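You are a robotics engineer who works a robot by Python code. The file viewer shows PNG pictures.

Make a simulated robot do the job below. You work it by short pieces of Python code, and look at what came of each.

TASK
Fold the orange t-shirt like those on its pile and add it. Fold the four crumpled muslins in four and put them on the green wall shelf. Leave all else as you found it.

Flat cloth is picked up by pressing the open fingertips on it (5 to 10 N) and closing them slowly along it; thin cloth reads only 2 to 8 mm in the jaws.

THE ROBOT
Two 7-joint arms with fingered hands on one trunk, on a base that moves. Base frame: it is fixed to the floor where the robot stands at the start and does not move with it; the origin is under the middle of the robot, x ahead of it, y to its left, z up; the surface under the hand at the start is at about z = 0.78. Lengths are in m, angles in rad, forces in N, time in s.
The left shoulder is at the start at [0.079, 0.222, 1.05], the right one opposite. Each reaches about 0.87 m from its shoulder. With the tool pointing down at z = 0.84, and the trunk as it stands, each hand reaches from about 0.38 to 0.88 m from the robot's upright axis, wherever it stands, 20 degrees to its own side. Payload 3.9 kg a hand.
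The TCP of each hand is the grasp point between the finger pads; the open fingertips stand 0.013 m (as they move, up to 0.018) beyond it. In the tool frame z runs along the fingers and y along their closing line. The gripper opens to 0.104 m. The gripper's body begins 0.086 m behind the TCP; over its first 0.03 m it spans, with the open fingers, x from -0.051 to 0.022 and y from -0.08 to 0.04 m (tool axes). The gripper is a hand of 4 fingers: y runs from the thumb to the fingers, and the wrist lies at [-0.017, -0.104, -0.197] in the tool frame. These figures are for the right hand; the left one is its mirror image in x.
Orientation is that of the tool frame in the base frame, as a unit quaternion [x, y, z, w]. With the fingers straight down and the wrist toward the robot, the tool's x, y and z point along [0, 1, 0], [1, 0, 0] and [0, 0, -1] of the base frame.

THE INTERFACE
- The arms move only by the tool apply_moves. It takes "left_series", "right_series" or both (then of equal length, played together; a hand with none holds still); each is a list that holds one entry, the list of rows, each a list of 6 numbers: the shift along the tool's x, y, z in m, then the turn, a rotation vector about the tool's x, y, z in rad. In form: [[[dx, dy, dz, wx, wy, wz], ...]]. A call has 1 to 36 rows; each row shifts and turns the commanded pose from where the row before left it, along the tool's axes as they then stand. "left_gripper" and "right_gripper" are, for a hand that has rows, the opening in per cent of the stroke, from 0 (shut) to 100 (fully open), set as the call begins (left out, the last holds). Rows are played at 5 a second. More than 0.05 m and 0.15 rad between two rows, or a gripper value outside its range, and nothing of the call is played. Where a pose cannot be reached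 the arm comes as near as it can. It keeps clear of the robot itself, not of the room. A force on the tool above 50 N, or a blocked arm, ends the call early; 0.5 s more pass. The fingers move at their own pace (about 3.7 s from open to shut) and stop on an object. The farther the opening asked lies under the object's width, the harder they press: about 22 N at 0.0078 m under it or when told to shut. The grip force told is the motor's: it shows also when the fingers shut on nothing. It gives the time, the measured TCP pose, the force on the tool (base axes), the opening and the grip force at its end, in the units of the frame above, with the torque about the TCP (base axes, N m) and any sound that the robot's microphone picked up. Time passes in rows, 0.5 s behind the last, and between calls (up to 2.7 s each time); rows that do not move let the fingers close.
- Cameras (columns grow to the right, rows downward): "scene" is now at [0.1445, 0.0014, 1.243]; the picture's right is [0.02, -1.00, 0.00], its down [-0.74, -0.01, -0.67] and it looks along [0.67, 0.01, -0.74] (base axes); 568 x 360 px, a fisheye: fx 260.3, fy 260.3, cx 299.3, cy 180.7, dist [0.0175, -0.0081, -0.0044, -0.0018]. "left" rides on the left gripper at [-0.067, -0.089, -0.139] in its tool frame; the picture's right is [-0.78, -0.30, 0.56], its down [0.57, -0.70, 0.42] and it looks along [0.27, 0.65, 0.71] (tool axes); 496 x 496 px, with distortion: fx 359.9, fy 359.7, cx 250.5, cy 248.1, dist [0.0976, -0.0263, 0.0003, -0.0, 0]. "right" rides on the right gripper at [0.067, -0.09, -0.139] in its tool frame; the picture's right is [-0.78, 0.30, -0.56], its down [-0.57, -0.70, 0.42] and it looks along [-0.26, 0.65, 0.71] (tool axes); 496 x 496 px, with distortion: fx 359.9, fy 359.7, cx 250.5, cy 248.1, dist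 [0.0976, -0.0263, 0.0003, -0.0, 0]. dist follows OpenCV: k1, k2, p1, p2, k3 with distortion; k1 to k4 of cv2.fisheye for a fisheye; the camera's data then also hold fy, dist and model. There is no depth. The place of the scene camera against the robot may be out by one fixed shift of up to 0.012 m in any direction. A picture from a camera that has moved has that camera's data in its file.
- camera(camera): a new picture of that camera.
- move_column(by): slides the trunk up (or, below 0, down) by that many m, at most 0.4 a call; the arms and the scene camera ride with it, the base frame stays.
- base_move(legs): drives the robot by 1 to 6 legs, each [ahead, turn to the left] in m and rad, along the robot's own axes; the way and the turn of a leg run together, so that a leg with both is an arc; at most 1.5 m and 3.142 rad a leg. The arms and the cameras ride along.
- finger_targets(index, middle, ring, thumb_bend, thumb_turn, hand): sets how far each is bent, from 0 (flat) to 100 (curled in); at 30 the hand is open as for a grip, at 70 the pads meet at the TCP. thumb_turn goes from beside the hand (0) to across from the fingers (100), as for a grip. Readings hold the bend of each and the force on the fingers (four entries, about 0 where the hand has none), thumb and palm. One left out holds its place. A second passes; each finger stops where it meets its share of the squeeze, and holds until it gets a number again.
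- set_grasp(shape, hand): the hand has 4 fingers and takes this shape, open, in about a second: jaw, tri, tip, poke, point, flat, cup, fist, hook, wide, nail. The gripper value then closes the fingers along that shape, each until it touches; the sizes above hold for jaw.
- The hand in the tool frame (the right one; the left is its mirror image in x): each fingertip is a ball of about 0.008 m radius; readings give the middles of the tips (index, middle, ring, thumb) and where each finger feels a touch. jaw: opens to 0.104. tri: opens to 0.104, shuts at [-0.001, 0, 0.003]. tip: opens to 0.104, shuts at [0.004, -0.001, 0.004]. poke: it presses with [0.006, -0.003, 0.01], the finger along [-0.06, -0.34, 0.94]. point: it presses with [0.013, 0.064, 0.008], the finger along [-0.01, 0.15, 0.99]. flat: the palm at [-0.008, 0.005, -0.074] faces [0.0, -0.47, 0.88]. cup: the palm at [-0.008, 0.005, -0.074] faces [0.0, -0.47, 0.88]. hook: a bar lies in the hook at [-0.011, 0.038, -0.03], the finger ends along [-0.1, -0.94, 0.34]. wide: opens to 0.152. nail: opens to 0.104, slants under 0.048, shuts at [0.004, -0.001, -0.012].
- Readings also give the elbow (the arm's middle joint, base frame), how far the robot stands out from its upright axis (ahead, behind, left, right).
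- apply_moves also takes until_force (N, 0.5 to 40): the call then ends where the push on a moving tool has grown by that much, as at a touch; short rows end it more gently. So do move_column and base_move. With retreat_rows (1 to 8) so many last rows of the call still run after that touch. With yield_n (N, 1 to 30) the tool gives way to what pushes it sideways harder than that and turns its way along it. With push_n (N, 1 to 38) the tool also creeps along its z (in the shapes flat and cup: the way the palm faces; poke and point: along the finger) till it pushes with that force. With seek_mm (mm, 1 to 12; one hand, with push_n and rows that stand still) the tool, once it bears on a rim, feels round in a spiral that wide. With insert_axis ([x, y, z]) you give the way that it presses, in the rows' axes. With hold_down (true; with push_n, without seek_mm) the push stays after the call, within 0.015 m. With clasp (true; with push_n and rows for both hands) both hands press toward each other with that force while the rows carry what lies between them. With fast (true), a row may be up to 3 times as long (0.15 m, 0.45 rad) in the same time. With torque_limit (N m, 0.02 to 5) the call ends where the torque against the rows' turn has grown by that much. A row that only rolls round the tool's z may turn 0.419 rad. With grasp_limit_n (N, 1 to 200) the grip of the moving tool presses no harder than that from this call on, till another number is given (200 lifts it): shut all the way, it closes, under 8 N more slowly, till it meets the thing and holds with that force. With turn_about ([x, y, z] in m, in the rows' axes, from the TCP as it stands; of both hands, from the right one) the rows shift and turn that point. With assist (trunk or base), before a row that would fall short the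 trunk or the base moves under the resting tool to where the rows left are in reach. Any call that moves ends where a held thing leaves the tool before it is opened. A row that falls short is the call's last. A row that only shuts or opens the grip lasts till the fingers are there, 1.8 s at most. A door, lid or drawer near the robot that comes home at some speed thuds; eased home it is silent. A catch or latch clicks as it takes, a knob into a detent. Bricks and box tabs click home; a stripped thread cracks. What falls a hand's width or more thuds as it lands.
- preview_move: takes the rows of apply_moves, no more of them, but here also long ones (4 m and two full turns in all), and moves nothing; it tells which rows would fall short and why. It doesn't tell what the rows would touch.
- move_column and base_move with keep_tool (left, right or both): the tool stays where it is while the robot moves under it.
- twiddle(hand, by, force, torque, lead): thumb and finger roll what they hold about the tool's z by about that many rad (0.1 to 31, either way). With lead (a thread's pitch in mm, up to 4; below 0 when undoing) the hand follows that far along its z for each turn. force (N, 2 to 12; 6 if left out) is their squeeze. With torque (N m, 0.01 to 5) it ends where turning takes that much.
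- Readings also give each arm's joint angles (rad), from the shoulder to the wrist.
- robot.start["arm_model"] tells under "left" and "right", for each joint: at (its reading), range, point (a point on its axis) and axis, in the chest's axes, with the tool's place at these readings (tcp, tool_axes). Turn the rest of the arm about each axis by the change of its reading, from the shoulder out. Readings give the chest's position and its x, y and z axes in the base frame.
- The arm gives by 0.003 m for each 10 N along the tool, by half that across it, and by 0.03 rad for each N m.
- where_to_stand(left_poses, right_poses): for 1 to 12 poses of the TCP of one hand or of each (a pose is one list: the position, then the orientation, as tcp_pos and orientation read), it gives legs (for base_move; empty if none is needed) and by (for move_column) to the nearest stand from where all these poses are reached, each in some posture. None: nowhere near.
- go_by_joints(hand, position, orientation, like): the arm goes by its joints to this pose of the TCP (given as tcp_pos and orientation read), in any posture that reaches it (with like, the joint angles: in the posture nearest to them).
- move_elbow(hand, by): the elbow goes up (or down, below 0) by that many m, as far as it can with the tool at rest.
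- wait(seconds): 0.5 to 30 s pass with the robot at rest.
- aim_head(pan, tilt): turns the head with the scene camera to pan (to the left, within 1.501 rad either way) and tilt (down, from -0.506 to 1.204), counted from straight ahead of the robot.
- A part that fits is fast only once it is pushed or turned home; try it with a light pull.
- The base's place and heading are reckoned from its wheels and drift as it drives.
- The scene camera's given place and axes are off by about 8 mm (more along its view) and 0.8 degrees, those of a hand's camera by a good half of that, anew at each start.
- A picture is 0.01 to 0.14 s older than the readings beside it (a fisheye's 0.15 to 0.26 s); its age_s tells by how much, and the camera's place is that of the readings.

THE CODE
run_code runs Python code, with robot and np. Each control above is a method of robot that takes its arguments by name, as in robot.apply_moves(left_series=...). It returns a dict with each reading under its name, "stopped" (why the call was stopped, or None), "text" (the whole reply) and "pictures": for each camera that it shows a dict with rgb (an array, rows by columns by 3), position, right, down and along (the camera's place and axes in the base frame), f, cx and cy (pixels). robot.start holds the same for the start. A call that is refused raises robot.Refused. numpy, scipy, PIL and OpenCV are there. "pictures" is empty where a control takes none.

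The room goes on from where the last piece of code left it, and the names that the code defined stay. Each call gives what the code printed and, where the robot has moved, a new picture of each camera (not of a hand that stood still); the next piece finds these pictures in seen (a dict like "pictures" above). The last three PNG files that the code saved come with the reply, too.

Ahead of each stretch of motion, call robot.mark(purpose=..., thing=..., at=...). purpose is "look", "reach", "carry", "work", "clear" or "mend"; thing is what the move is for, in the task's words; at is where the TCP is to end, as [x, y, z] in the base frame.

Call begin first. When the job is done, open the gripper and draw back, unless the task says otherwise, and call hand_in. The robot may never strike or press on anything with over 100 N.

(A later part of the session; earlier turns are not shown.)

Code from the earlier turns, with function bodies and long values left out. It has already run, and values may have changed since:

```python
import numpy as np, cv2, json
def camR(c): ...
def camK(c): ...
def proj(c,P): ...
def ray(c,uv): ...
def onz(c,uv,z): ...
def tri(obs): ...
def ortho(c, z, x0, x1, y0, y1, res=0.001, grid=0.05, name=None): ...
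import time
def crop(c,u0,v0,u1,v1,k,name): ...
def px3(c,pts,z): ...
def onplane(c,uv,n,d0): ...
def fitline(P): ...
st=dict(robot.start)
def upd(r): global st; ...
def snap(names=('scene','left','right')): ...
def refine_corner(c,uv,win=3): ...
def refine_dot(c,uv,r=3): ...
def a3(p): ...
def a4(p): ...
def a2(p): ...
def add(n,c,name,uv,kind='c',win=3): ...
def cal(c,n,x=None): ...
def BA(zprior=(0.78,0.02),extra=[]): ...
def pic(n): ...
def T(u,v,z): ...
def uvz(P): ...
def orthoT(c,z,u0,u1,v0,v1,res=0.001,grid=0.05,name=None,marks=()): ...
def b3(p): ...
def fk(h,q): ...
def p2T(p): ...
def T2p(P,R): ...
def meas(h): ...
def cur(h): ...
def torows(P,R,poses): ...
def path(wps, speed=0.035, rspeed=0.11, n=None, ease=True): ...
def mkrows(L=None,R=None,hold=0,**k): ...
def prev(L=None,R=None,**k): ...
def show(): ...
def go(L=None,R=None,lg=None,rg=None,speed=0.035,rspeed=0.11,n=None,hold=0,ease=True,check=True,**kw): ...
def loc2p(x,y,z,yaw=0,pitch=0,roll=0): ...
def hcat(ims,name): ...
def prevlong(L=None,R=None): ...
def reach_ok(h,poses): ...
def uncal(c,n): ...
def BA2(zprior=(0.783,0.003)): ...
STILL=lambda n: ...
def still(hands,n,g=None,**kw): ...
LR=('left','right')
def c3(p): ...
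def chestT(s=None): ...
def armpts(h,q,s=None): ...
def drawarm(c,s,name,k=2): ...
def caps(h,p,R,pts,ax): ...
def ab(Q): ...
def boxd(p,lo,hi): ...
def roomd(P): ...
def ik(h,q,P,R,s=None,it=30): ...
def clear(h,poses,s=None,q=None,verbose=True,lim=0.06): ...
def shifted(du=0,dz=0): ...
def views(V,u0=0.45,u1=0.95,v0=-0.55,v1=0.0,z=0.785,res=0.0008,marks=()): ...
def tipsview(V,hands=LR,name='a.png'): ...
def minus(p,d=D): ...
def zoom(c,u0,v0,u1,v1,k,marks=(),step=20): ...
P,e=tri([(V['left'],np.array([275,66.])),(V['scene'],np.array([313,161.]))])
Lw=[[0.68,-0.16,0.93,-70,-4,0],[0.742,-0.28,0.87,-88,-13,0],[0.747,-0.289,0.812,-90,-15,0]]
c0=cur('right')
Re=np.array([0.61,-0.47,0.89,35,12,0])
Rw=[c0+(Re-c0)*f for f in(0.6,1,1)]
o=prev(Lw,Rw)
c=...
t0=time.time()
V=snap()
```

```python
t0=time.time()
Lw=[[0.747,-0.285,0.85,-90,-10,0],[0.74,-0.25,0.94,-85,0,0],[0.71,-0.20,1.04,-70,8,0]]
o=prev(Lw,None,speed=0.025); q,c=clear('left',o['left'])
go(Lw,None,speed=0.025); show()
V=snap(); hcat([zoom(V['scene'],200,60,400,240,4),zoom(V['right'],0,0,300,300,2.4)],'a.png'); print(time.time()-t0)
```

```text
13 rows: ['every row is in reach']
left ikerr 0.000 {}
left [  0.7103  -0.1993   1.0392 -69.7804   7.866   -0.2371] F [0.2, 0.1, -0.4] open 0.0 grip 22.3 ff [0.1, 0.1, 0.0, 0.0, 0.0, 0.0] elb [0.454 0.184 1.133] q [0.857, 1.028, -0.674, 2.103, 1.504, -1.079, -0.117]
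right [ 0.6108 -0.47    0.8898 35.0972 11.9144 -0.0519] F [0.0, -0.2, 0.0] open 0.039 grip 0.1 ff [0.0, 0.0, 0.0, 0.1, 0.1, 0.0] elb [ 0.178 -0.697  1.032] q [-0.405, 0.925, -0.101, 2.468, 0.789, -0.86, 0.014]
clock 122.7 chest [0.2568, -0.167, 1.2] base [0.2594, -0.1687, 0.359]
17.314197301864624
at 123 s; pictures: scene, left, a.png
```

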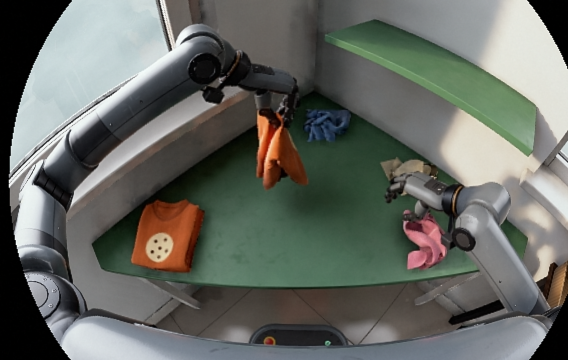

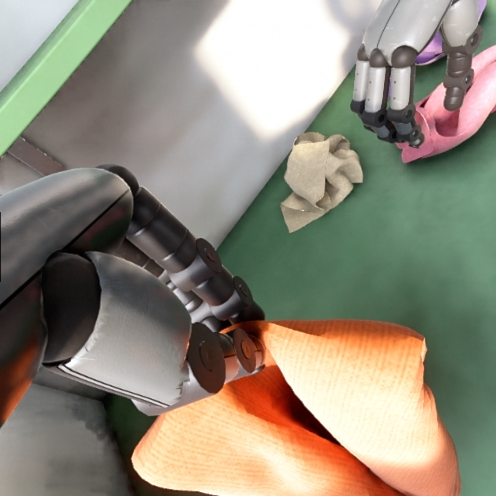

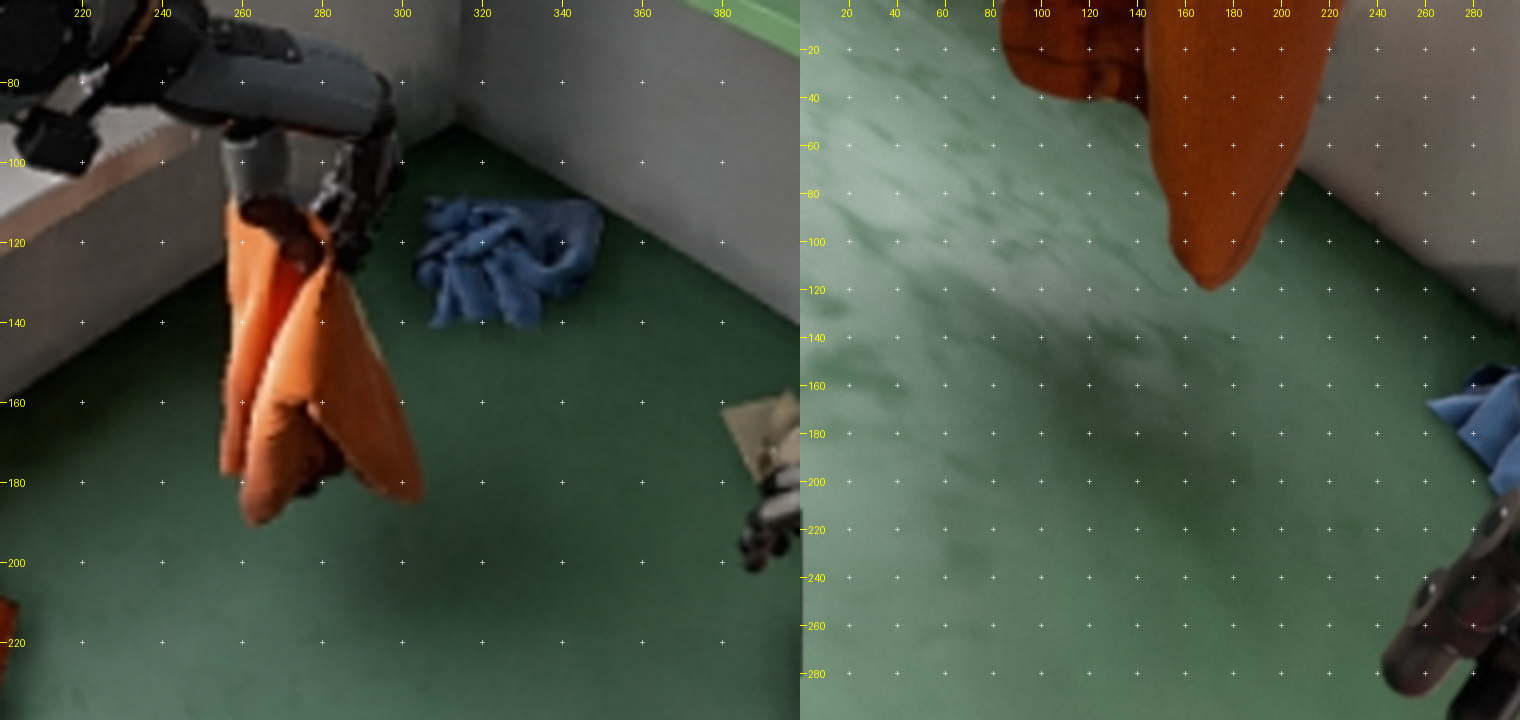

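```python
t0=time.time()
upd(robot.base_move(legs=[[-0.165,0]]))
upd(robot.aim_head(pan=0.15,tilt=0.85))
Lw=[[0.57,-0.15,1.06,-5,10,0]]
o=prev(Lw,None,speed=0.025); q,c=clear('left',o['left'])
go(Lw,None,speed=0.025); show()
V=snap(); hcat([zoom(V['scene'],200,80,380,260,4),zoom(V['right'],0,0,300,300,2.4)],'a.png'); print(time.time()-t0)
```

```text
13 rows: ['every row is in reach']
left ikerr 0.000 {}
left [ 0.5697 -0.1494  1.0598 -4.973  10.0025  0.0991] F [-0.3, 0.2, -0.4] open 0.0 grip 21.7 ff [0.1, 0.0, 0.1, 0.0, 0.0, 0.0] elb [0.289 0.176 1.123] q [0.852, 0.99, -0.813, 2.292, 0.597, -1.501, 1.185]
right [ 0.4445 -0.4685  0.8896 35.2428 11.9064 -0.0671] F [0.0, 0.2, -0.4] open 0.039 grip 0.1 ff [0.1, 0.0, 0.0, 0.0, 0.0, 0.0] elb [ 0.014 -0.696  1.033] q [-0.405, 0.923, -0.105, 2.466, 0.785, -0.859, 0.014]
clock 131.3 chest [0.1005, -0.2263, 1.2012] base [0.1007, -0.2229, 0.366]
33.275755167007446
at 131 s; pictures: scene, right, left, a.png
```

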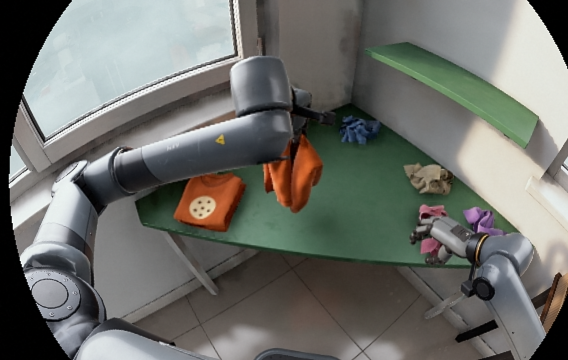

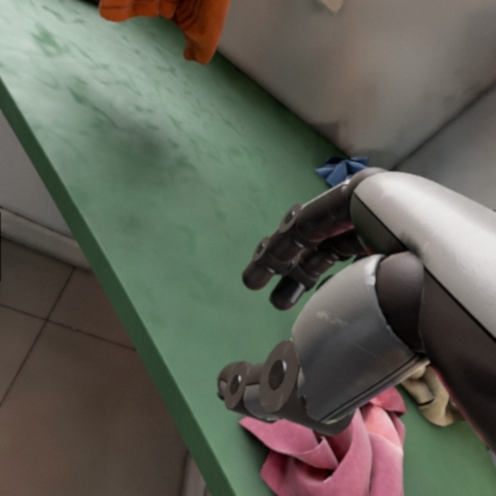

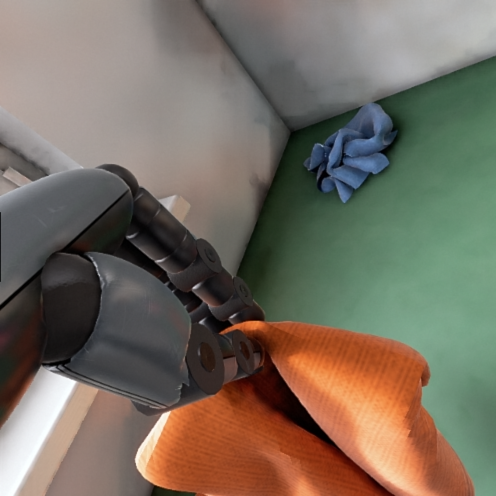

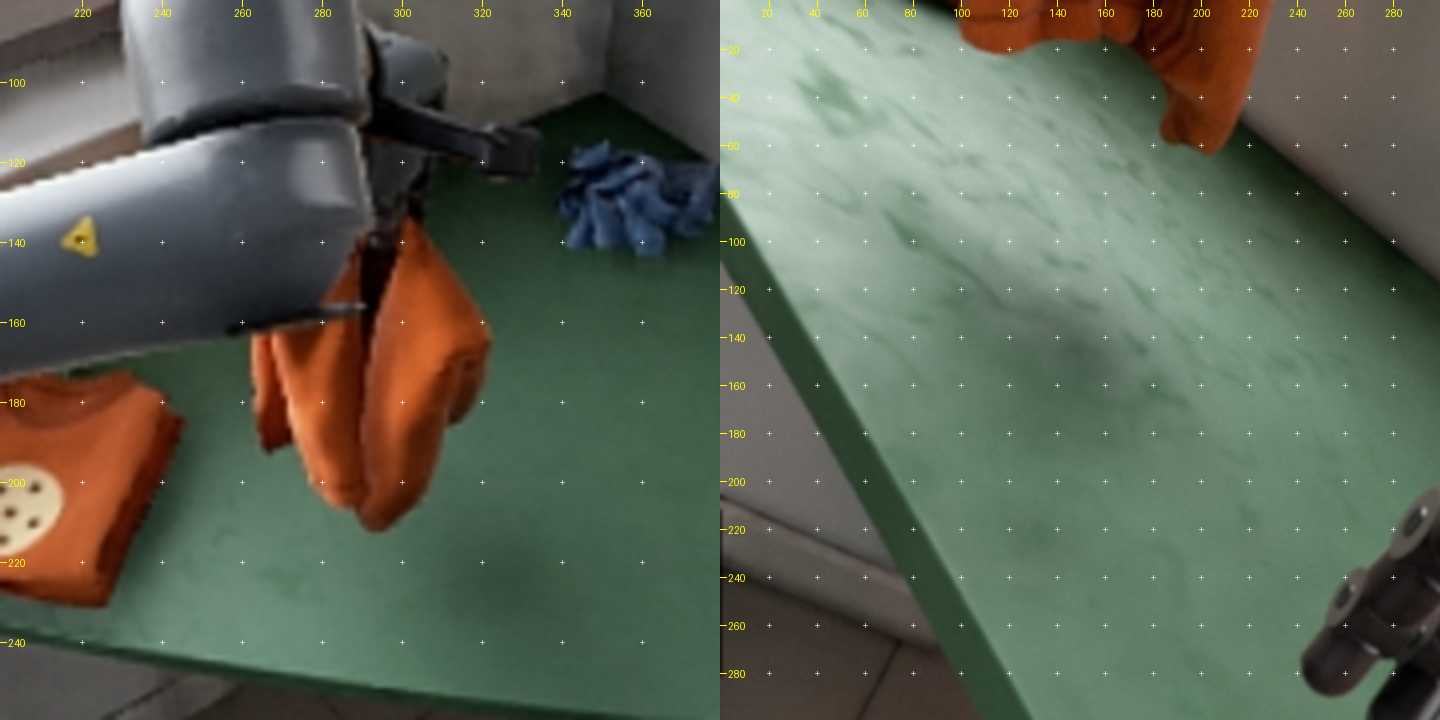

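```python
hcat([zoom(V['left'],120,280,496,496,2.4),zoom(V['scene'],250,120,340,220,6,step=10)],'a.png')
for nm,a,b in[('right corner',(427,372),(321.5,163)),('right corner b',(424,355),(320,158))]:
    P,e=tri([(V['left'],np.array(a,float)),(V['scene'],np.array(b,float))]); print(nm,uvz(P),e)
P,e=tri([(V['right'],np.array([118,21.])),(V['scene'],np.array([293,212.]))]); print('hem',uvz(P),e)
P,e=tri([(V['right'],np.array([203,62.])),(V['scene'],np.array([314,184.]))]); print('shoulder',uvz(P),e)
c=V['left']; d=ray(c,[(137,460)])[0]; G=meas('left')[0]
for t in np.arange(0.15,0.26,0.02): P=c['position']+d*t; print(round(t,2),uvz(P),np.linalg.norm(P-G).round(3),proj(V['scene'],P))
```

```text
right corner [ 0.5145 -0.2102  1.0457] [array([ 2.3, -1. ]), array([-0.4, -0.1])]
right corner b [ 0.5128 -0.2099  1.0599] [array([-6.5,  5.2]), array([1.4, 0.1])]
hem [ 0.533  -0.1538  0.8519] [array([-8.3, -0.5]), array([ 1.3, -2.5])]
shoulder [ 0.6165 -0.1926  0.8657] [array([-0.6,  0. ]), array([ 0.1, -0.2])]
0.15 [ 0.523  -0.1166  1.0903] 0.065 [273.4694 136.3839]
0.17 [ 0.532  -0.1034  1.0782] 0.062 [268.3666 137.7163]
0.19 [ 0.541  -0.0902  1.0661] 0.066 [263.6037 138.9719]
0.21 [ 0.5499 -0.0771  1.054 ] 0.075 [259.1507 140.1562]
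0.23 [ 0.5589 -0.0639  1.0419] 0.088 [254.9809 141.2744]
0.25 [ 0.5679 -0.0508  1.0298] 0.103 [251.0699 142.3313]
at 131 s; pictures: a.png
```

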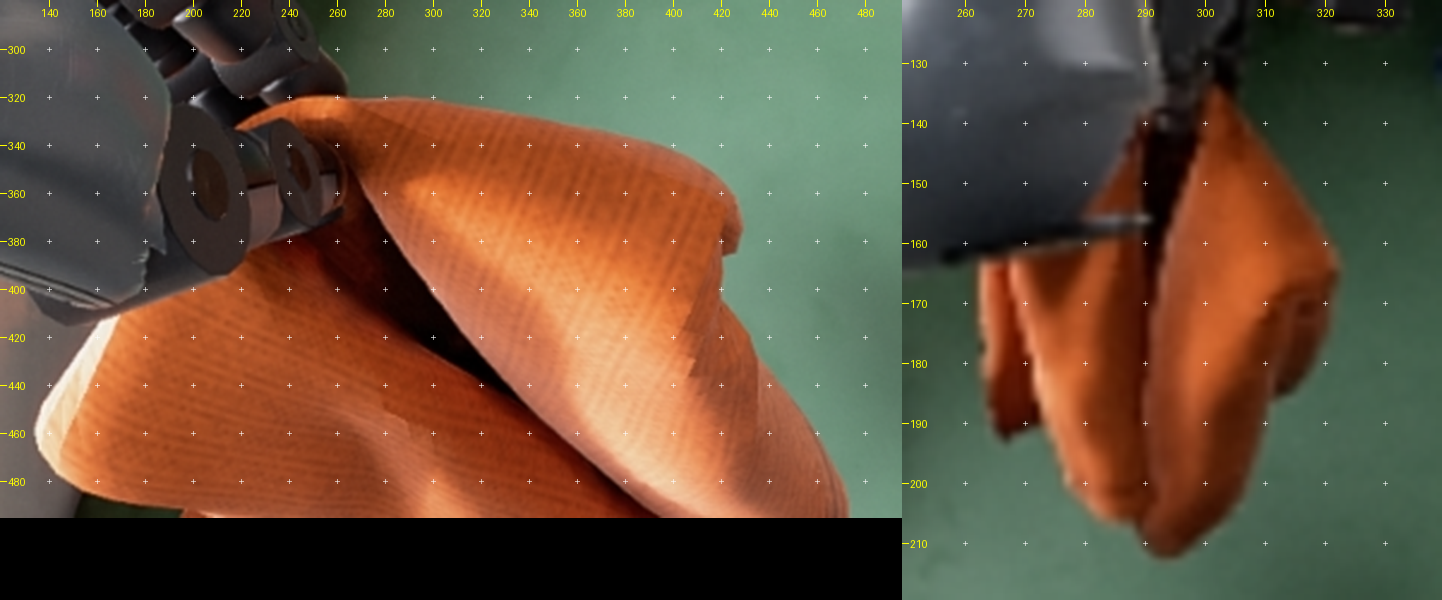

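```python
t0=time.time()
robot.mark(purpose='reach',thing='orange t-shirt',at=list(T(0.525,-0.2,1.04)))
Rw=[[0.47,-0.37,0.94,45,35,0]]
o=prev(None,Rw,speed=0.03); q,c=clear('right',o['right'])
go(None,Rw,speed=0.03); show()
V=snap(); zoom(V['right'],0,0,330,330,3).save('a.png'); print(time.time()-t0)
```

```text
6 rows: ['every row is in reach']
right ikerr 0.000 {}
left [ 0.57   -0.1503  1.06   -4.9748  9.8426  0.1214] F [0.0, 0.0, -0.4] open 0.0 grip 22.0 ff [0.0, 0.0, 0.0, 0.0, 0.0, 0.1] elb [0.289 0.176 1.123] q [0.853, 0.988, -0.813, 2.29, 0.597, -1.503, 1.183]
right [ 0.47   -0.3698  0.9402 44.7555 34.9917  0.1351] F [0.4, -0.4, 0.0] open 0.039 grip 0.0 ff [0.1, 0.0, 0.0, 0.0, 0.0, 0.1] elb [ 0.029 -0.677  1.005] q [-0.321, 0.827, -0.251, 2.471, 0.859, -0.531, -0.183]
clock 133.3 chest [0.1006, -0.2263, 1.2012] base [0.1007, -0.2229, 0.366]
7.556687593460083
at 133 s; pictures: scene, right, a.png
```

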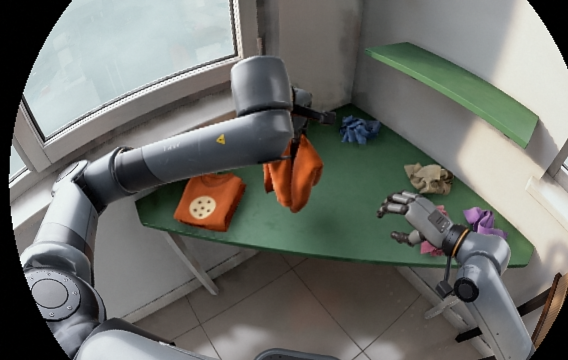

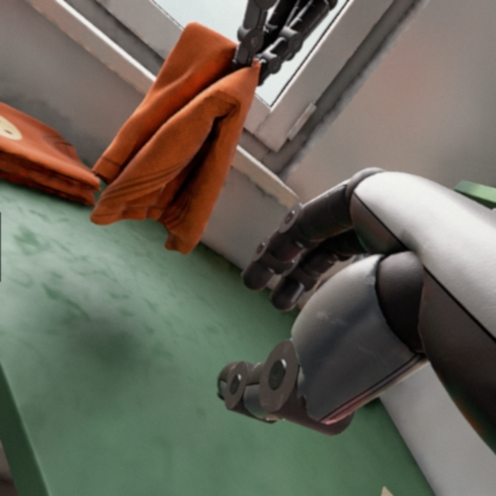

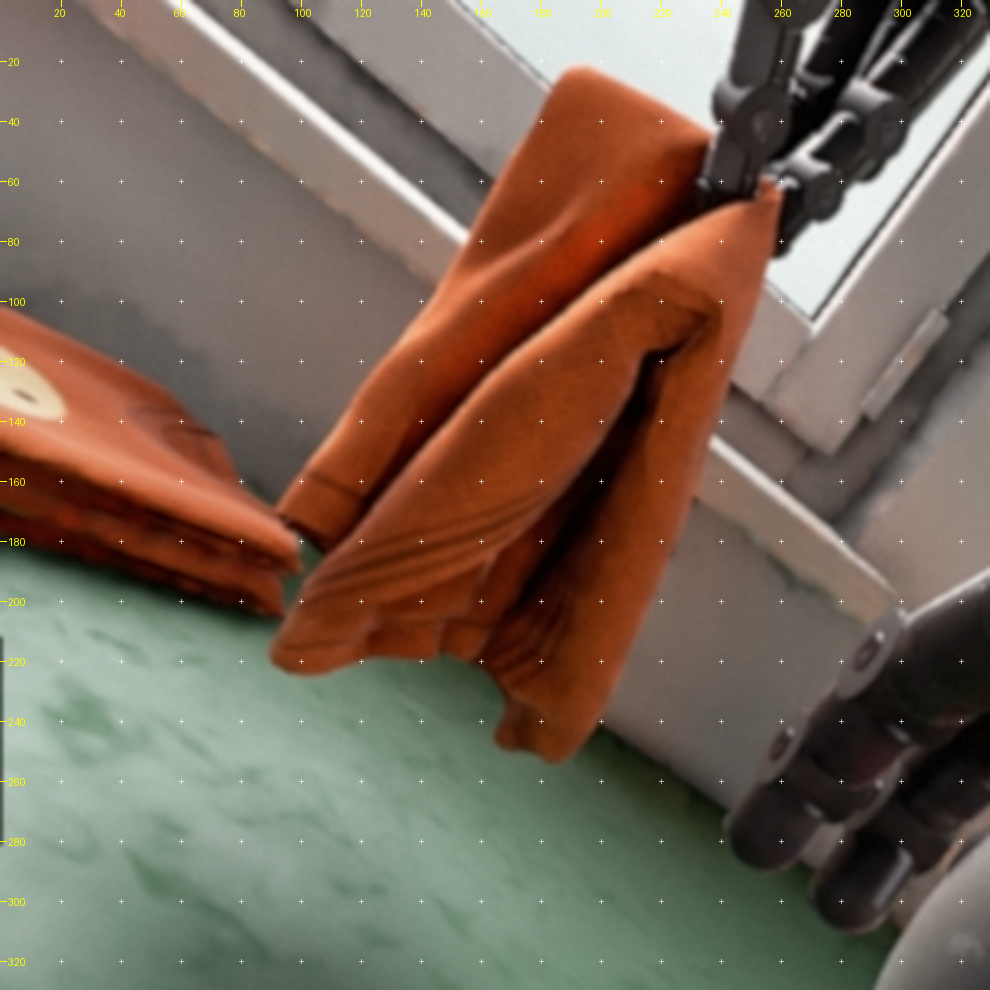

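```python
t0=time.time()
robot.mark(purpose='mend',thing='orange t-shirt',at=list(T(0.735,-0.2,0.812)))
Lw=[[0.52,-0.185,1.025,-3,0,0],[0.525,-0.2,0.985,0,-3,0],[0.575,-0.2,0.945,0,-6,0],[0.655,-0.2,0.88,0,-9,0],[0.735,-0.2,0.812,0,-12,0]]
o=prev(Lw,None,speed=0.022); q,c=clear('left',o['left'])
go(Lw,None,speed=0.022); show()
V=snap(); hcat([zoom(V['scene'],260,110,380,230,6),zoom(V['right'],60,160,330,430,2.6)],'a.png'); print(time.time()-t0)
```

```text
20 rows: ['every row is in reach']
left ikerr 0.000 {}
left [  0.7353  -0.1996   0.8124  -0.141  -11.7862   0.0673] F [-0.2, 0.1, 0.0] open 0.0 grip 21.6 ff [0.1, 0.0, 0.0, 0.1, 0.0, 0.0] elb [ 0.365 -0.027  1.091] q [1.114, 0.265, -1.129, 0.819, 0.827, -1.042, 0.84]
right [ 0.4698 -0.3698  0.9402 44.8858 34.9991  0.094 ] F [0.2, -0.2, -0.2] open 0.039 grip 0.1 ff [0.0, 0.1, 0.0, 0.0, 0.0, 0.1] elb [ 0.027 -0.677  1.005] q [-0.321, 0.827, -0.251, 2.471, 0.859, -0.531, -0.183]
clock 137.7 chest [0.1006, -0.2263, 1.2012] base [0.1007, -0.2229, 0.366]
26.899670600891113
at 138 s; pictures: scene, left, a.png
```

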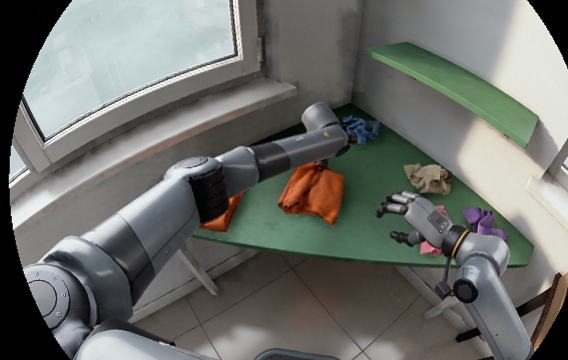

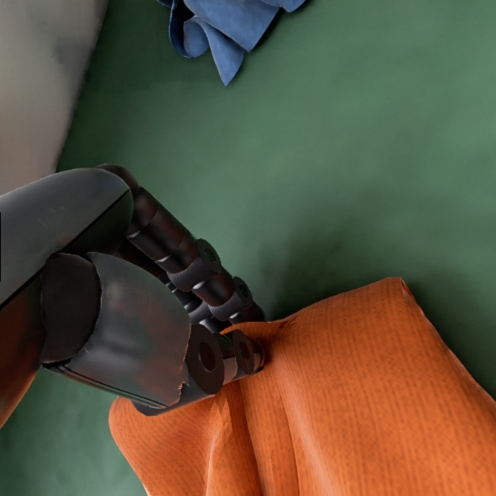

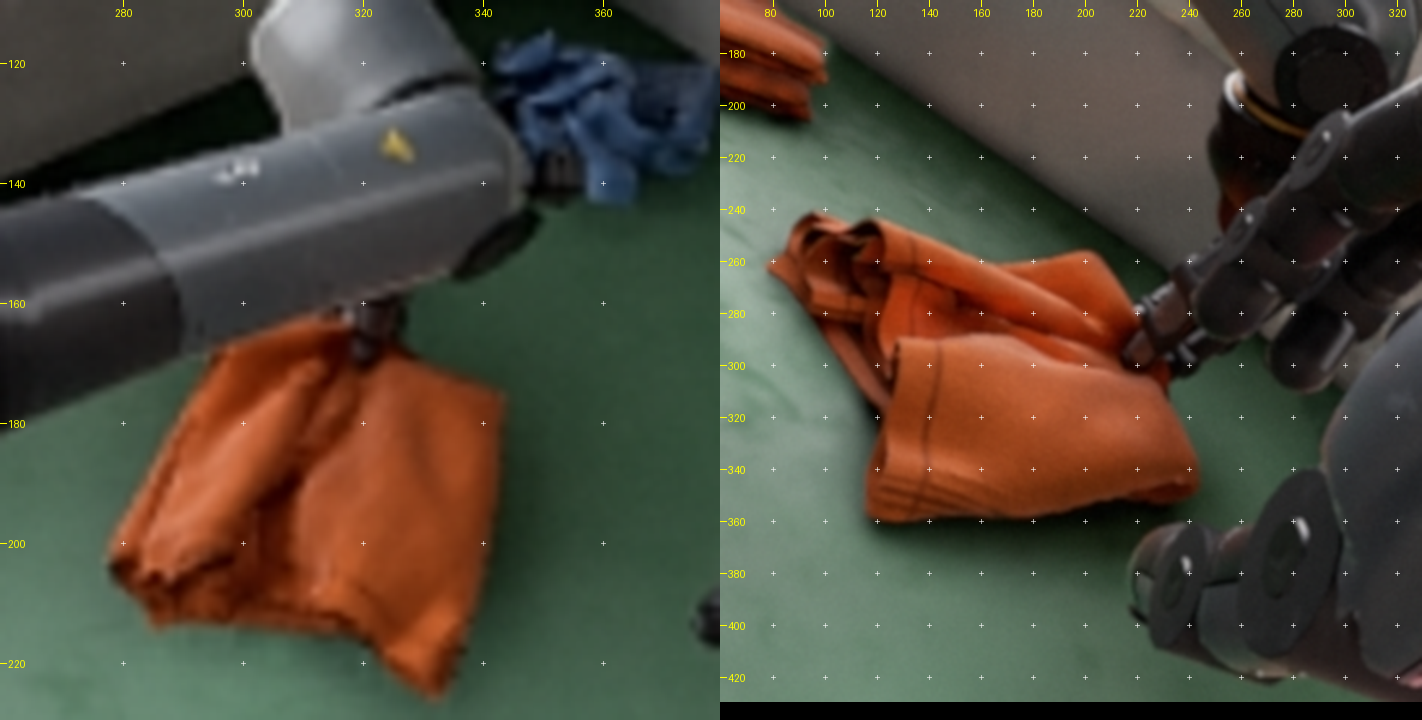

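```python
t0=time.time()
go([[0.746,-0.2,0.808,0,-10,0]],None,lg=35,n=6,ease=False)
Lw=[[0.75,-0.195,0.85,0,-6,0],[0.68,-0.12,0.91,-15,0,0],[0.58,-0.04,0.93,-30,0,0]]
o=prev(Lw,None); q,c=clear('left',o['left'])
go(Lw,None,lg=45); show()
V=snap(); views(V,z=0.80,u0=0.45,u1=0.8,v0=-0.36,v1=-0.04,res=0.0005); hcat([zoom(V['left'],200,80,496,400,2.4),zoom(V['right'],60,190,290,400,3.4)],'c.png'); print(time.time()-t0)
```

```text
11 rows: ['every row is in reach']
left ikerr 0.000 {}
left [  0.579   -0.0408   0.9291 -29.8713   0.0742   0.0873] F [0.0, 0.0, 0.0] open 0.0447 grip 0.0 ff [0.0, 0.0, 0.0, 0.0, 0.1, 0.1] elb [0.215 0.235 1.158] q [0.675, 1.323, -0.88, 2.107, 1.033, -0.853, 0.504]
right [ 0.4699 -0.3699  0.9402 44.8858 34.9991  0.094 ] F [0.4, -0.5, -0.2] open 0.039 grip 0.1 ff [0.0, 0.0, 0.0, 0.0, 0.0, 0.0] elb [ 0.028 -0.677  1.003] q [-0.321, 0.829, -0.25, 2.475, 0.859, -0.534, -0.18]
clock 141.9 chest [0.1008, -0.2266, 1.1993] base [0.1007, -0.2229, 0.366]
12.08173155784607
at 142 s; pictures: scene, left, a.png, b.png, c.png
```

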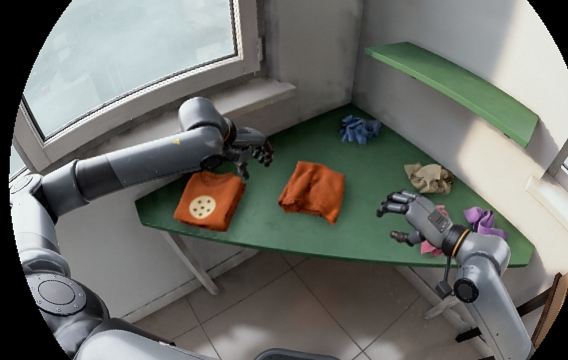

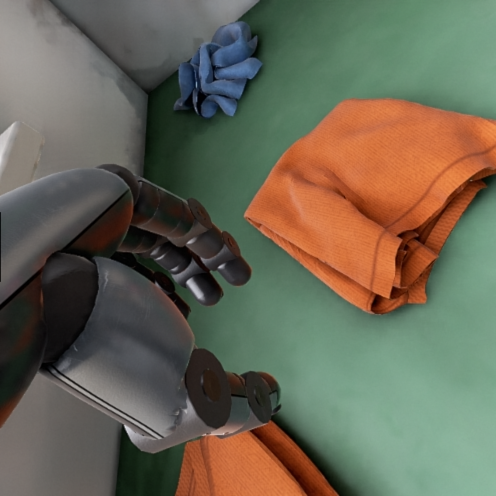

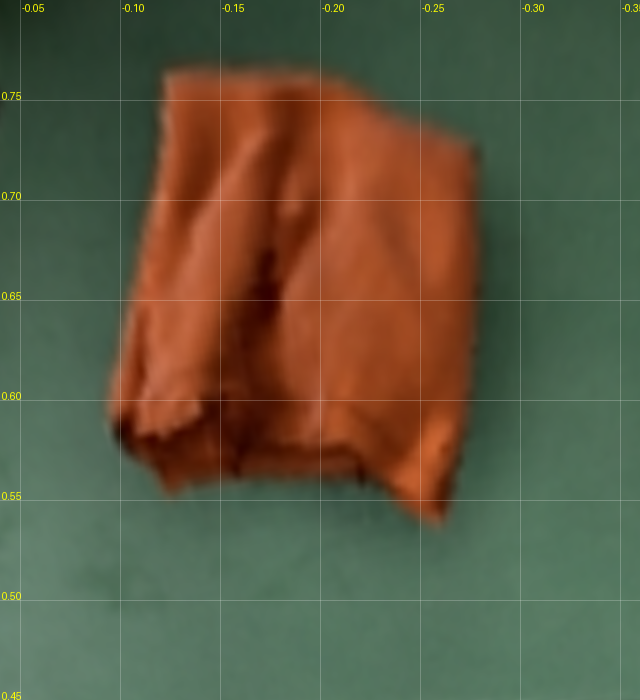

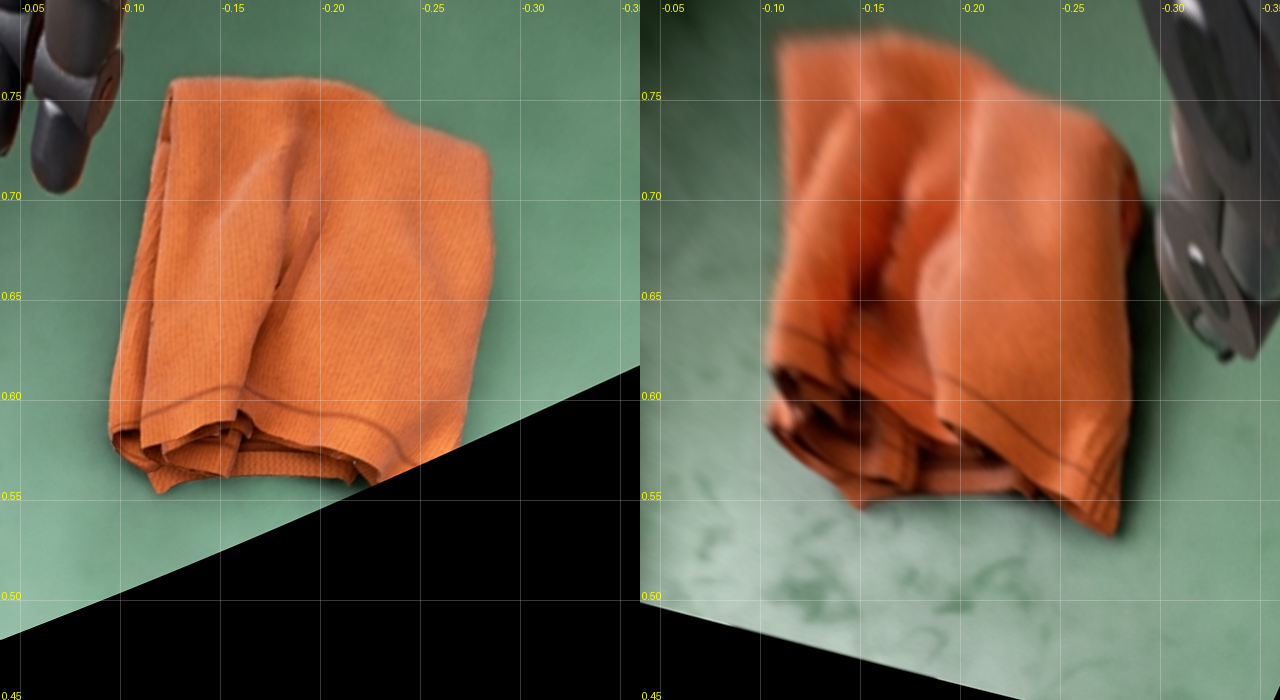

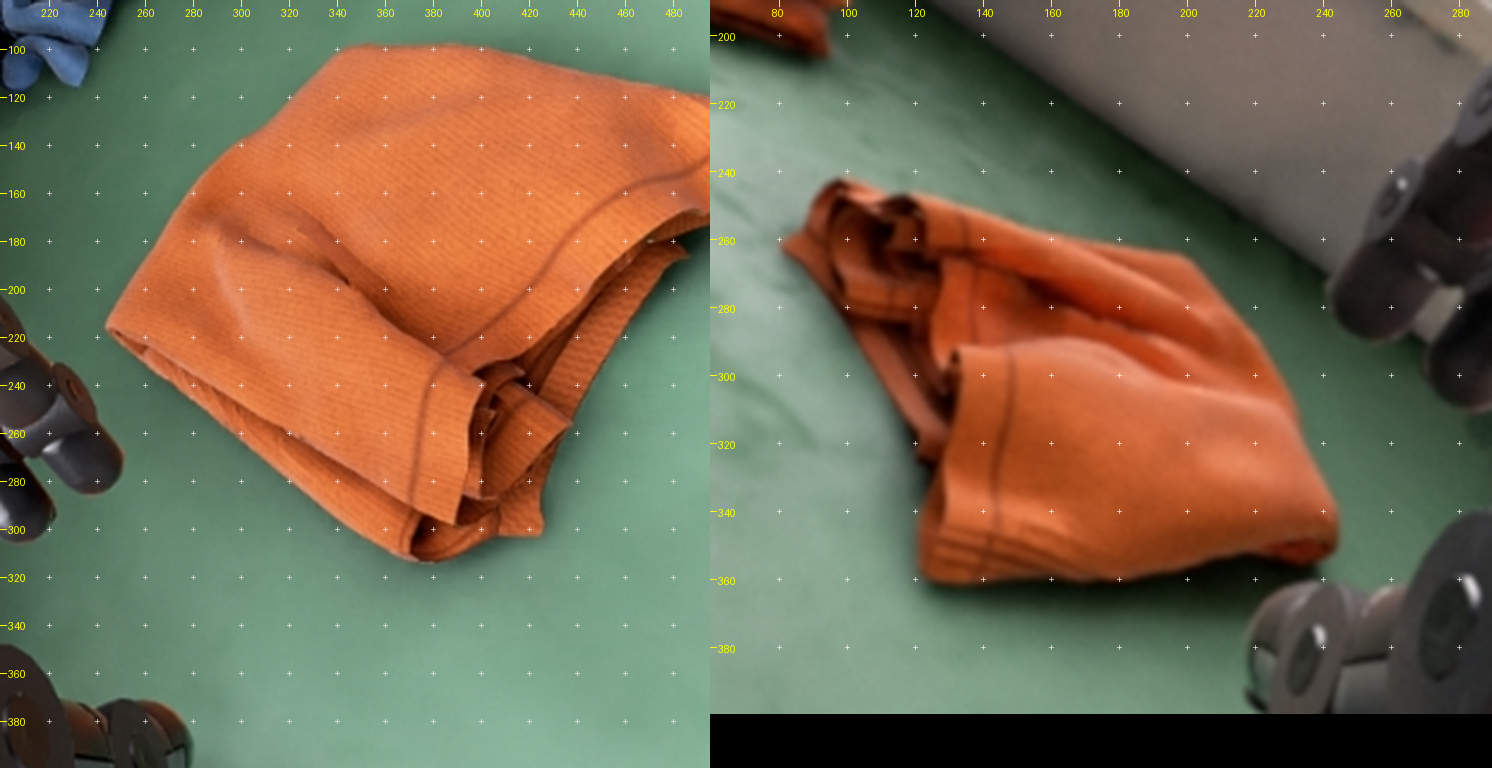

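```python
def t2(V,nm,**k):
    P,e=tri([(V[n],np.array(p,float)) for n,p in k.items()]); print(nm,np.round(uvz(P),4),[list(x) for x in e]); return uvz(P)
t2(V,'left lobe hem',left=(399,241),right=(120,247))
t2(V,'left lobe hem outer',left=(390,298),right=(97,243))
t2(V,'left fold corner',left=(245,215),right=(199,264))
t2(V,'right fold corner',left=(343,101),right=(243,343))
t2(V,'collar tip L',left=(425,302),right=(81,261))
t2(V,'right lobe hem',left=(418,226),right=(131,293))
zoom(V['scene'],270,150,360,230,9,step=10).save('a.png')
```

```text
left lobe hem [ 0.5789 -0.1459  0.8267] [[np.float64(0.1), np.float64(0.0)], [np.float64(0.1), np.float64(-0.0)]]
left lobe hem outer [ 0.5764 -0.1119  0.8035] [[np.float64(-2.3), np.float64(-3.1)], [np.float64(-2.5), np.float64(-0.3)]]
left fold corner [ 0.7485 -0.1256  0.8113] [[np.float64(-1.1), np.float64(-1.7)], [np.float64(-1.4), np.float64(0.2)]]
right fold corner [ 0.7192 -0.2778  0.8054] [[np.float64(-0.4), np.float64(-0.8)], [np.float64(-0.6), np.float64(0.2)]]
collar tip L [ 0.5619 -0.1241  0.7835] [[np.float64(-3.1), np.float64(-3.9)], [np.float64(-3.3), np.float64(-0.4)]]
right lobe hem [ 0.595  -0.1794  0.789 ] [[np.float64(-4.3), np.float64(-5.6)], [np.float64(-5.3), np.float64(0.0)]]
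at 142 s; pictures: a.png
```

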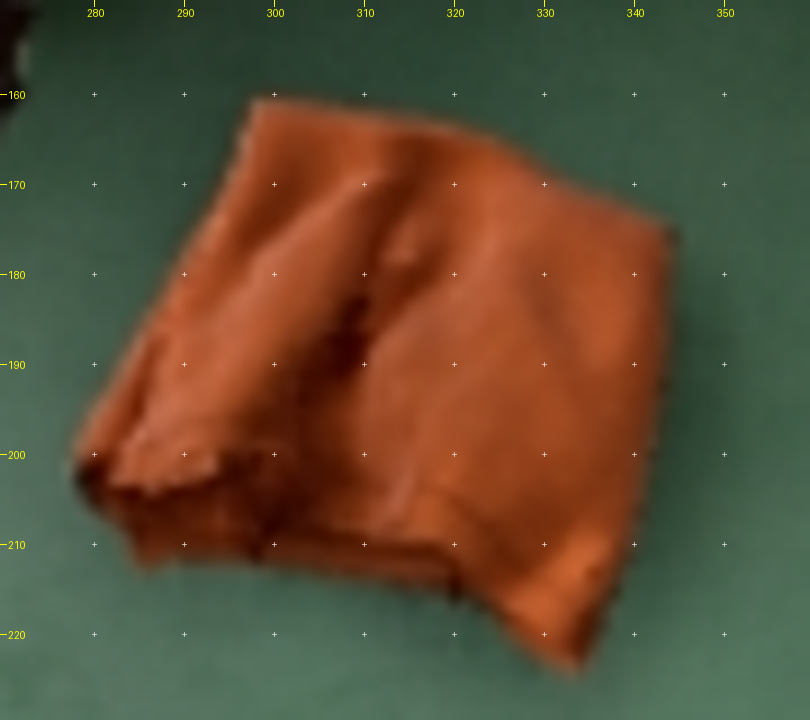

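```python
t0=time.time()
robot.mark(purpose='mend',thing='orange t-shirt',at=list(T(0.595,-0.207,0.808)))
Rw=[[0.56,-0.26,0.89,72,10,0],[0.594,-0.208,0.845,80,0,0],[0.595,-0.207,0.808,80,0,0]]
Lw=[[0.56,-0.01,0.94,-30,0,0],[0.555,0.0,0.94,-30,0,0],[0.555,0.0,0.94,-30,0,0]]
o=prev(None,Rw,speed=0.025); q,c=clear('right',o['right'])
go(None,Rw,rg=36,speed=0.025); show()
V=snap(); hcat([zoom(V['left'],280,60,496,330,3),zoom(V['right'],100,200,400,496,2.7)],'c.png'); print(time.time()-t0)
```

```text
13 rows: ['every row is in reach']
right ikerr 0.000 {}
left [  0.5792  -0.0405   0.929  -29.8713   0.0742   0.0873] F [-0.1, 0.0, 0.0] open 0.0447 grip 0.1 ff [0.0, 0.0, 0.0, 0.0, 0.1, 0.0] elb [0.216 0.235 1.157] q [0.677, 1.321, -0.88, 2.105, 1.033, -0.853, 0.503]
right [ 0.5951 -0.2076  0.8073 80.2815 -0.1032  0.125 ] F [0.3, 0.0, 0.2] open 0.0376 grip 0.1 ff [0.0, 0.0, 0.0, 0.0, 0.0, 0.0] elb [ 0.323 -0.537  1.032] q [0.808, 0.436, -0.904, 1.417, 1.22, -1.038, -0.562]
clock 144.9 chest [0.1007, -0.2264, 1.1993] base [0.1007, -0.2229, 0.366]
5.818905353546143
at 145 s; pictures: scene, right, c.png
```

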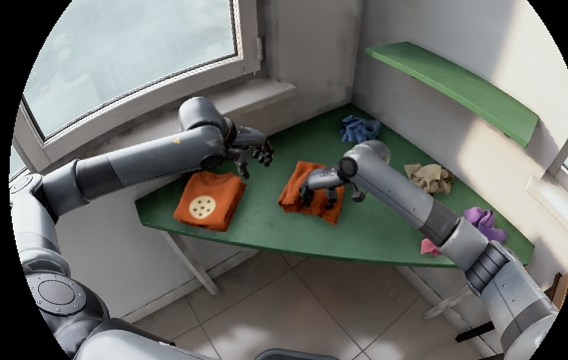

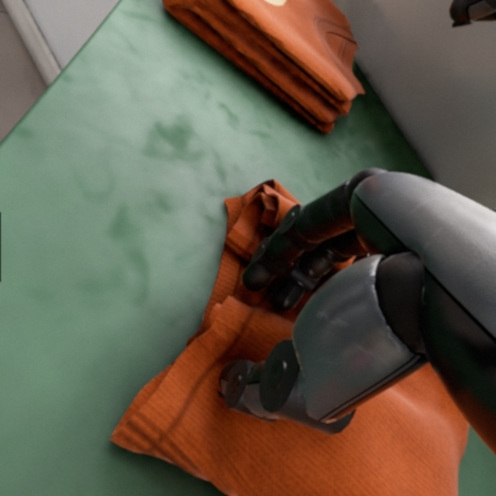

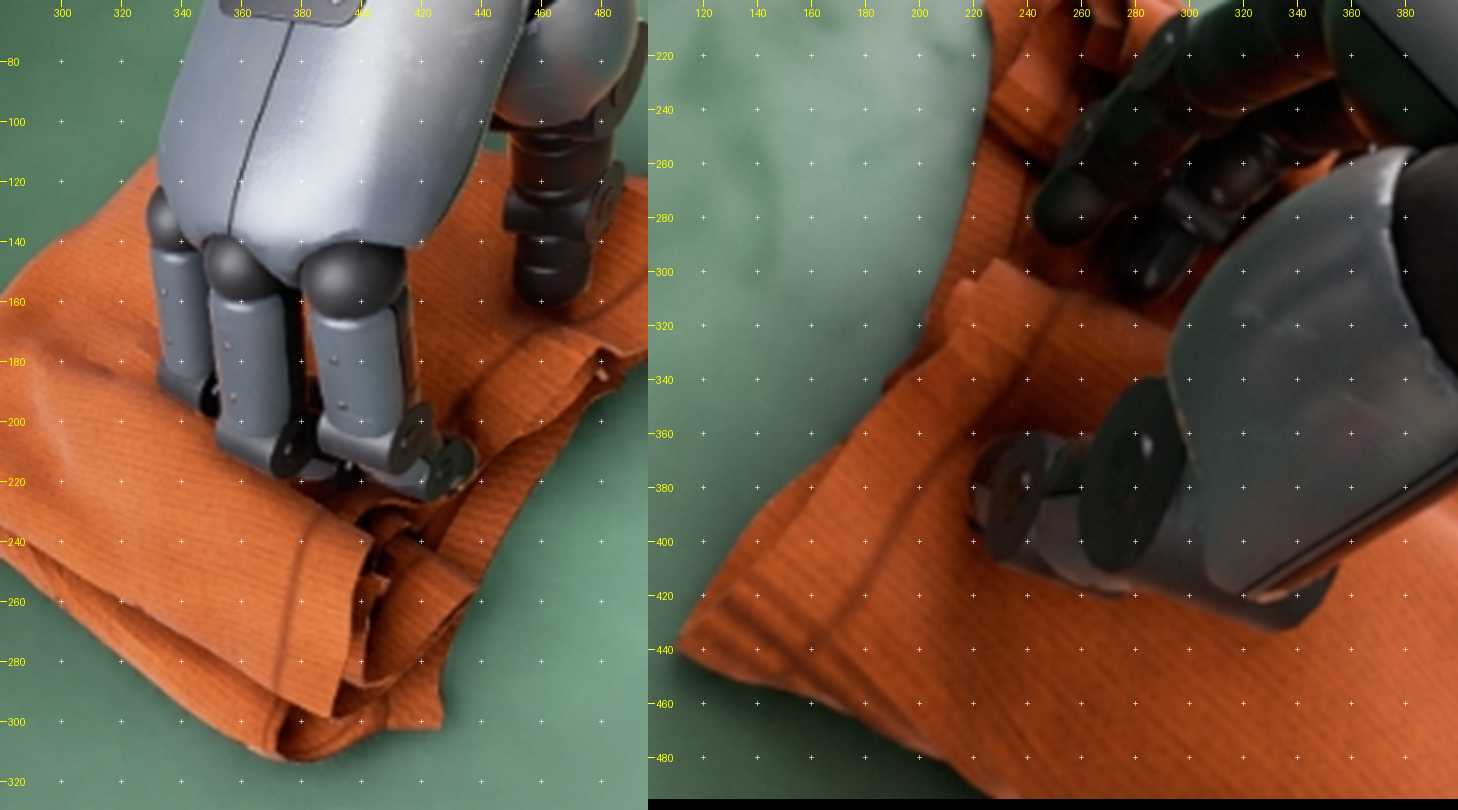

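```python
t0=time.time()
still(['right'],8,g=0)
go(None,[[0.594,-0.214,0.832,80,3,0],[0.593,-0.228,0.84,80,8,0]],speed=0.012); show()
V=snap(); hcat([zoom(V['left'],280,60,496,330,3),zoom(V['right'],100,200,400,496,2.7)],'c.png'); zoom(V['scene'],270,150,360,230,7,step=10).save('a.png'); print(time.time()-t0)
```

```text
left [  0.5792  -0.0404   0.929  -29.8713   0.0742   0.0873] F [-0.2, 0.1, 0.1] open 0.0447 grip 0.0 ff [0.0, 0.0, 0.0, 0.0, 0.1, 0.1] elb [0.216 0.235 1.158] q [0.677, 1.321, -0.88, 2.105, 1.033, -0.853, 0.503]
right [ 0.593  -0.2281  0.84   79.987   7.9139 -0.3901] F [0.0, -0.3, -0.3] open 0.0 grip 22.2 ff [0.0, 0.0, 0.1, 0.1, 0.1, 0.1] elb [ 0.304 -0.572  1.027] q [0.721, 0.539, -0.796, 1.566, 1.307, -1.009, -0.623]
clock 150.2 chest [0.1007, -0.2264, 1.1993] base [0.1007, -0.2229, 0.366]
31.460640907287598
at 150 s; pictures: scene, right, c.png, a.png
```

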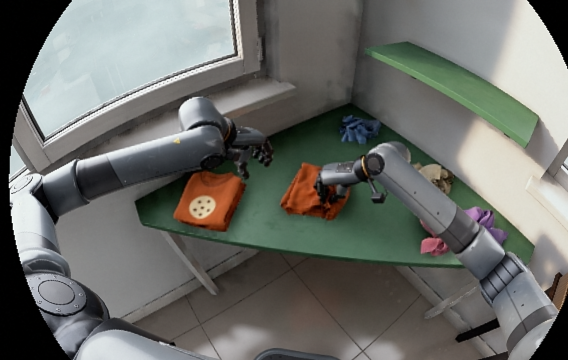

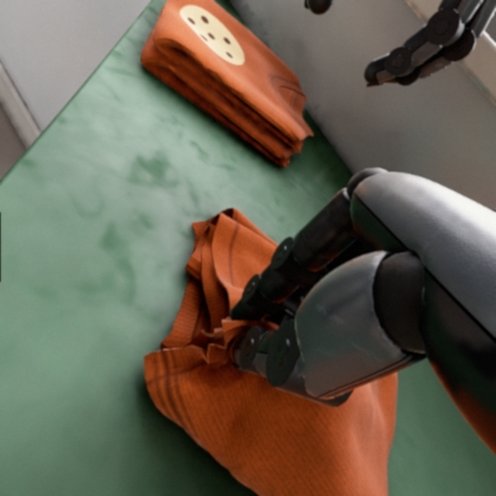

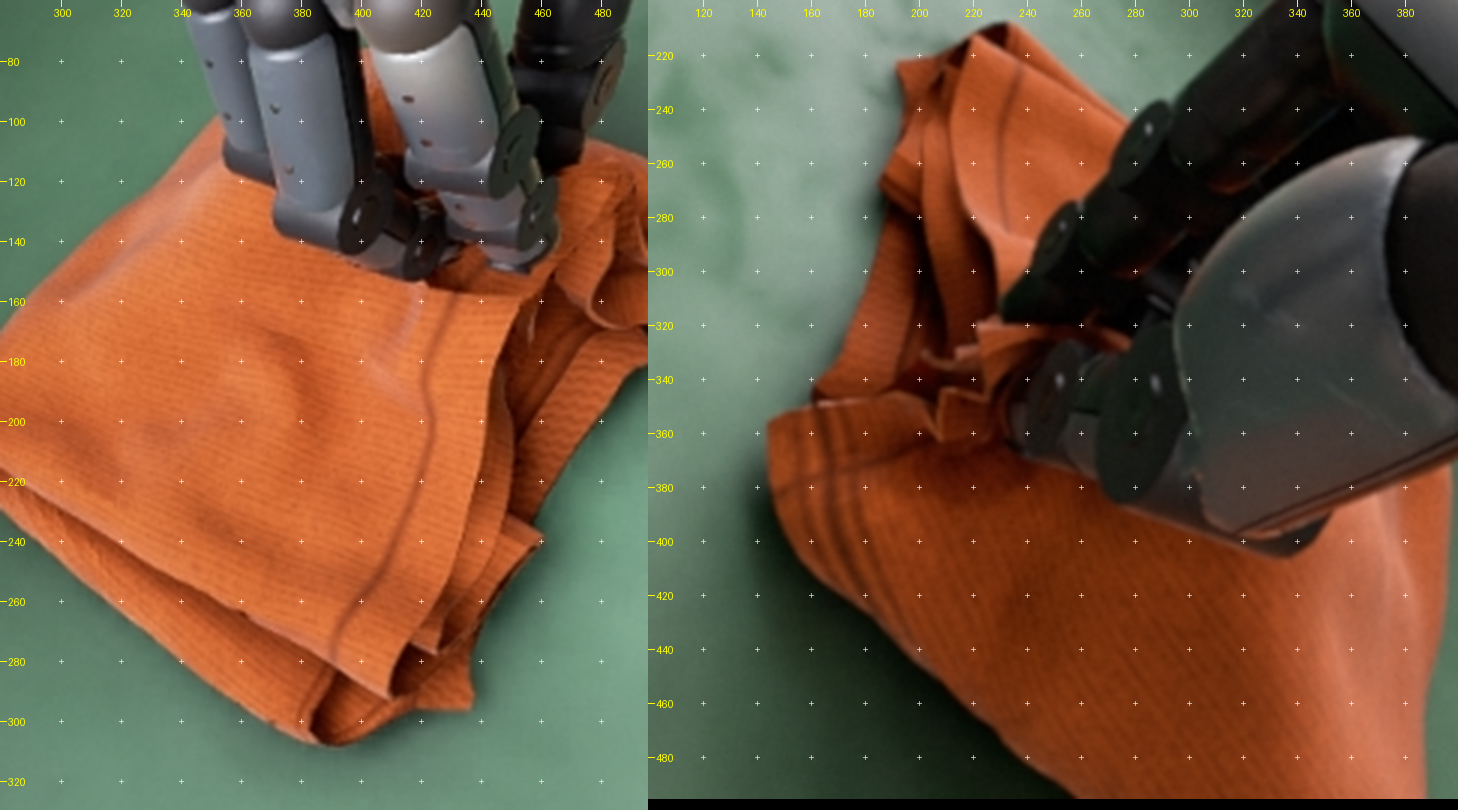

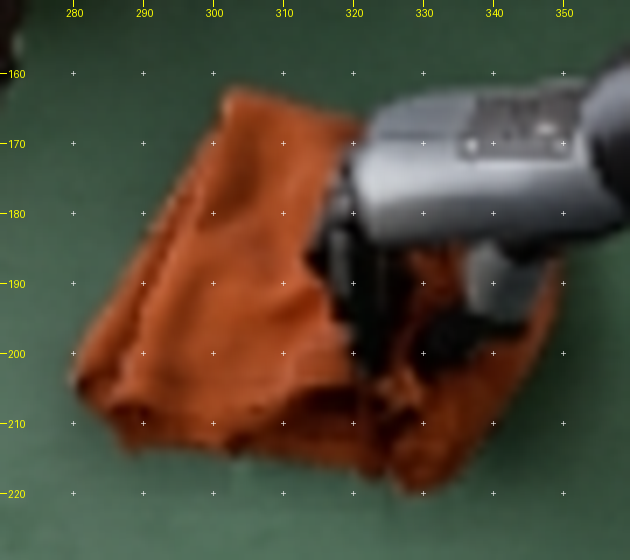

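```python
t0=time.time()
go(None,[[0.593,-0.243,0.83,80,18,0],[0.593,-0.254,0.808,80,32,0]],speed=0.012); show()
V1_=snap()
go(None,[[0.593,-0.258,0.812,80,32,0]],rg=22,n=4,ease=False)
Rw=[[0.593,-0.285,0.83,78,30,0],[0.59,-0.33,0.88,60,20,0],[0.58,-0.36,0.91,40,10,0]]
go(None,Rw,rg=40,speed=0.03); show()
V=snap(); views(V,z=0.80,u0=0.45,u1=0.8,v0=-0.36,v1=-0.04,res=0.0005); hcat([zoom(V['left'],230,60,496,330,2.4),zoom(V['right'],0,100,300,400,2.4)],'c.png'); print(time.time()-t0)
```

```text
left [  0.5791  -0.0405   0.929  -29.8713   0.0742   0.0873] F [-0.1, 0.1, 0.0] open 0.0447 grip 0.1 ff [0.0, 0.1, 0.0, 0.0, 0.1, 0.0] elb [0.215 0.235 1.158] q [0.677, 1.321, -0.88, 2.105, 1.033, -0.853, 0.503]
right [ 0.5927 -0.2533  0.8085 79.7317 32.2939  0.1061] F [-0.4, -0.2, 1.3] open 0.0 grip 21.9 ff [0.0, 0.0, 0.0, 0.1, 0.1, 0.0] elb [ 0.254 -0.577  0.983] q [0.49, 0.489, -0.527, 1.412, 1.747, -0.944, -1.237]
clock 151.9 chest [0.1005, -0.2265, 1.1994] base [0.1007, -0.2229, 0.366]
left [  0.5792  -0.0405   0.929  -29.8713   0.0742   0.0873] F [-0.2, 0.2, 0.2] open 0.0447 grip 0.0 ff [0.0, 0.0, 0.0, 0.1, 0.0, 0.0] elb [0.216 0.235 1.158] q [0.675, 1.321, -0.88, 2.105, 1.033, -0.853, 0.503]
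right [ 0.5796 -0.3595  0.9108 40.0887  9.7692 -0.1753] F [0.2, -0.2, 0.1] open 0.0406 grip 0.2 ff [0.0, 0.0, 0.0, 0.1, 0.1, 0.0] elb [ 0.208 -0.663  1.016] q [0.354, 0.82, -0.555, 2.084, 0.757, -1.002, 0.206]
clock 155.4 chest [0.1006, -0.2264, 1.1995] base [0.1007, -0.2229, 0.366]
24.85657238960266
at 155 s; pictures: scene, right, a.png, b.png, c.png
```

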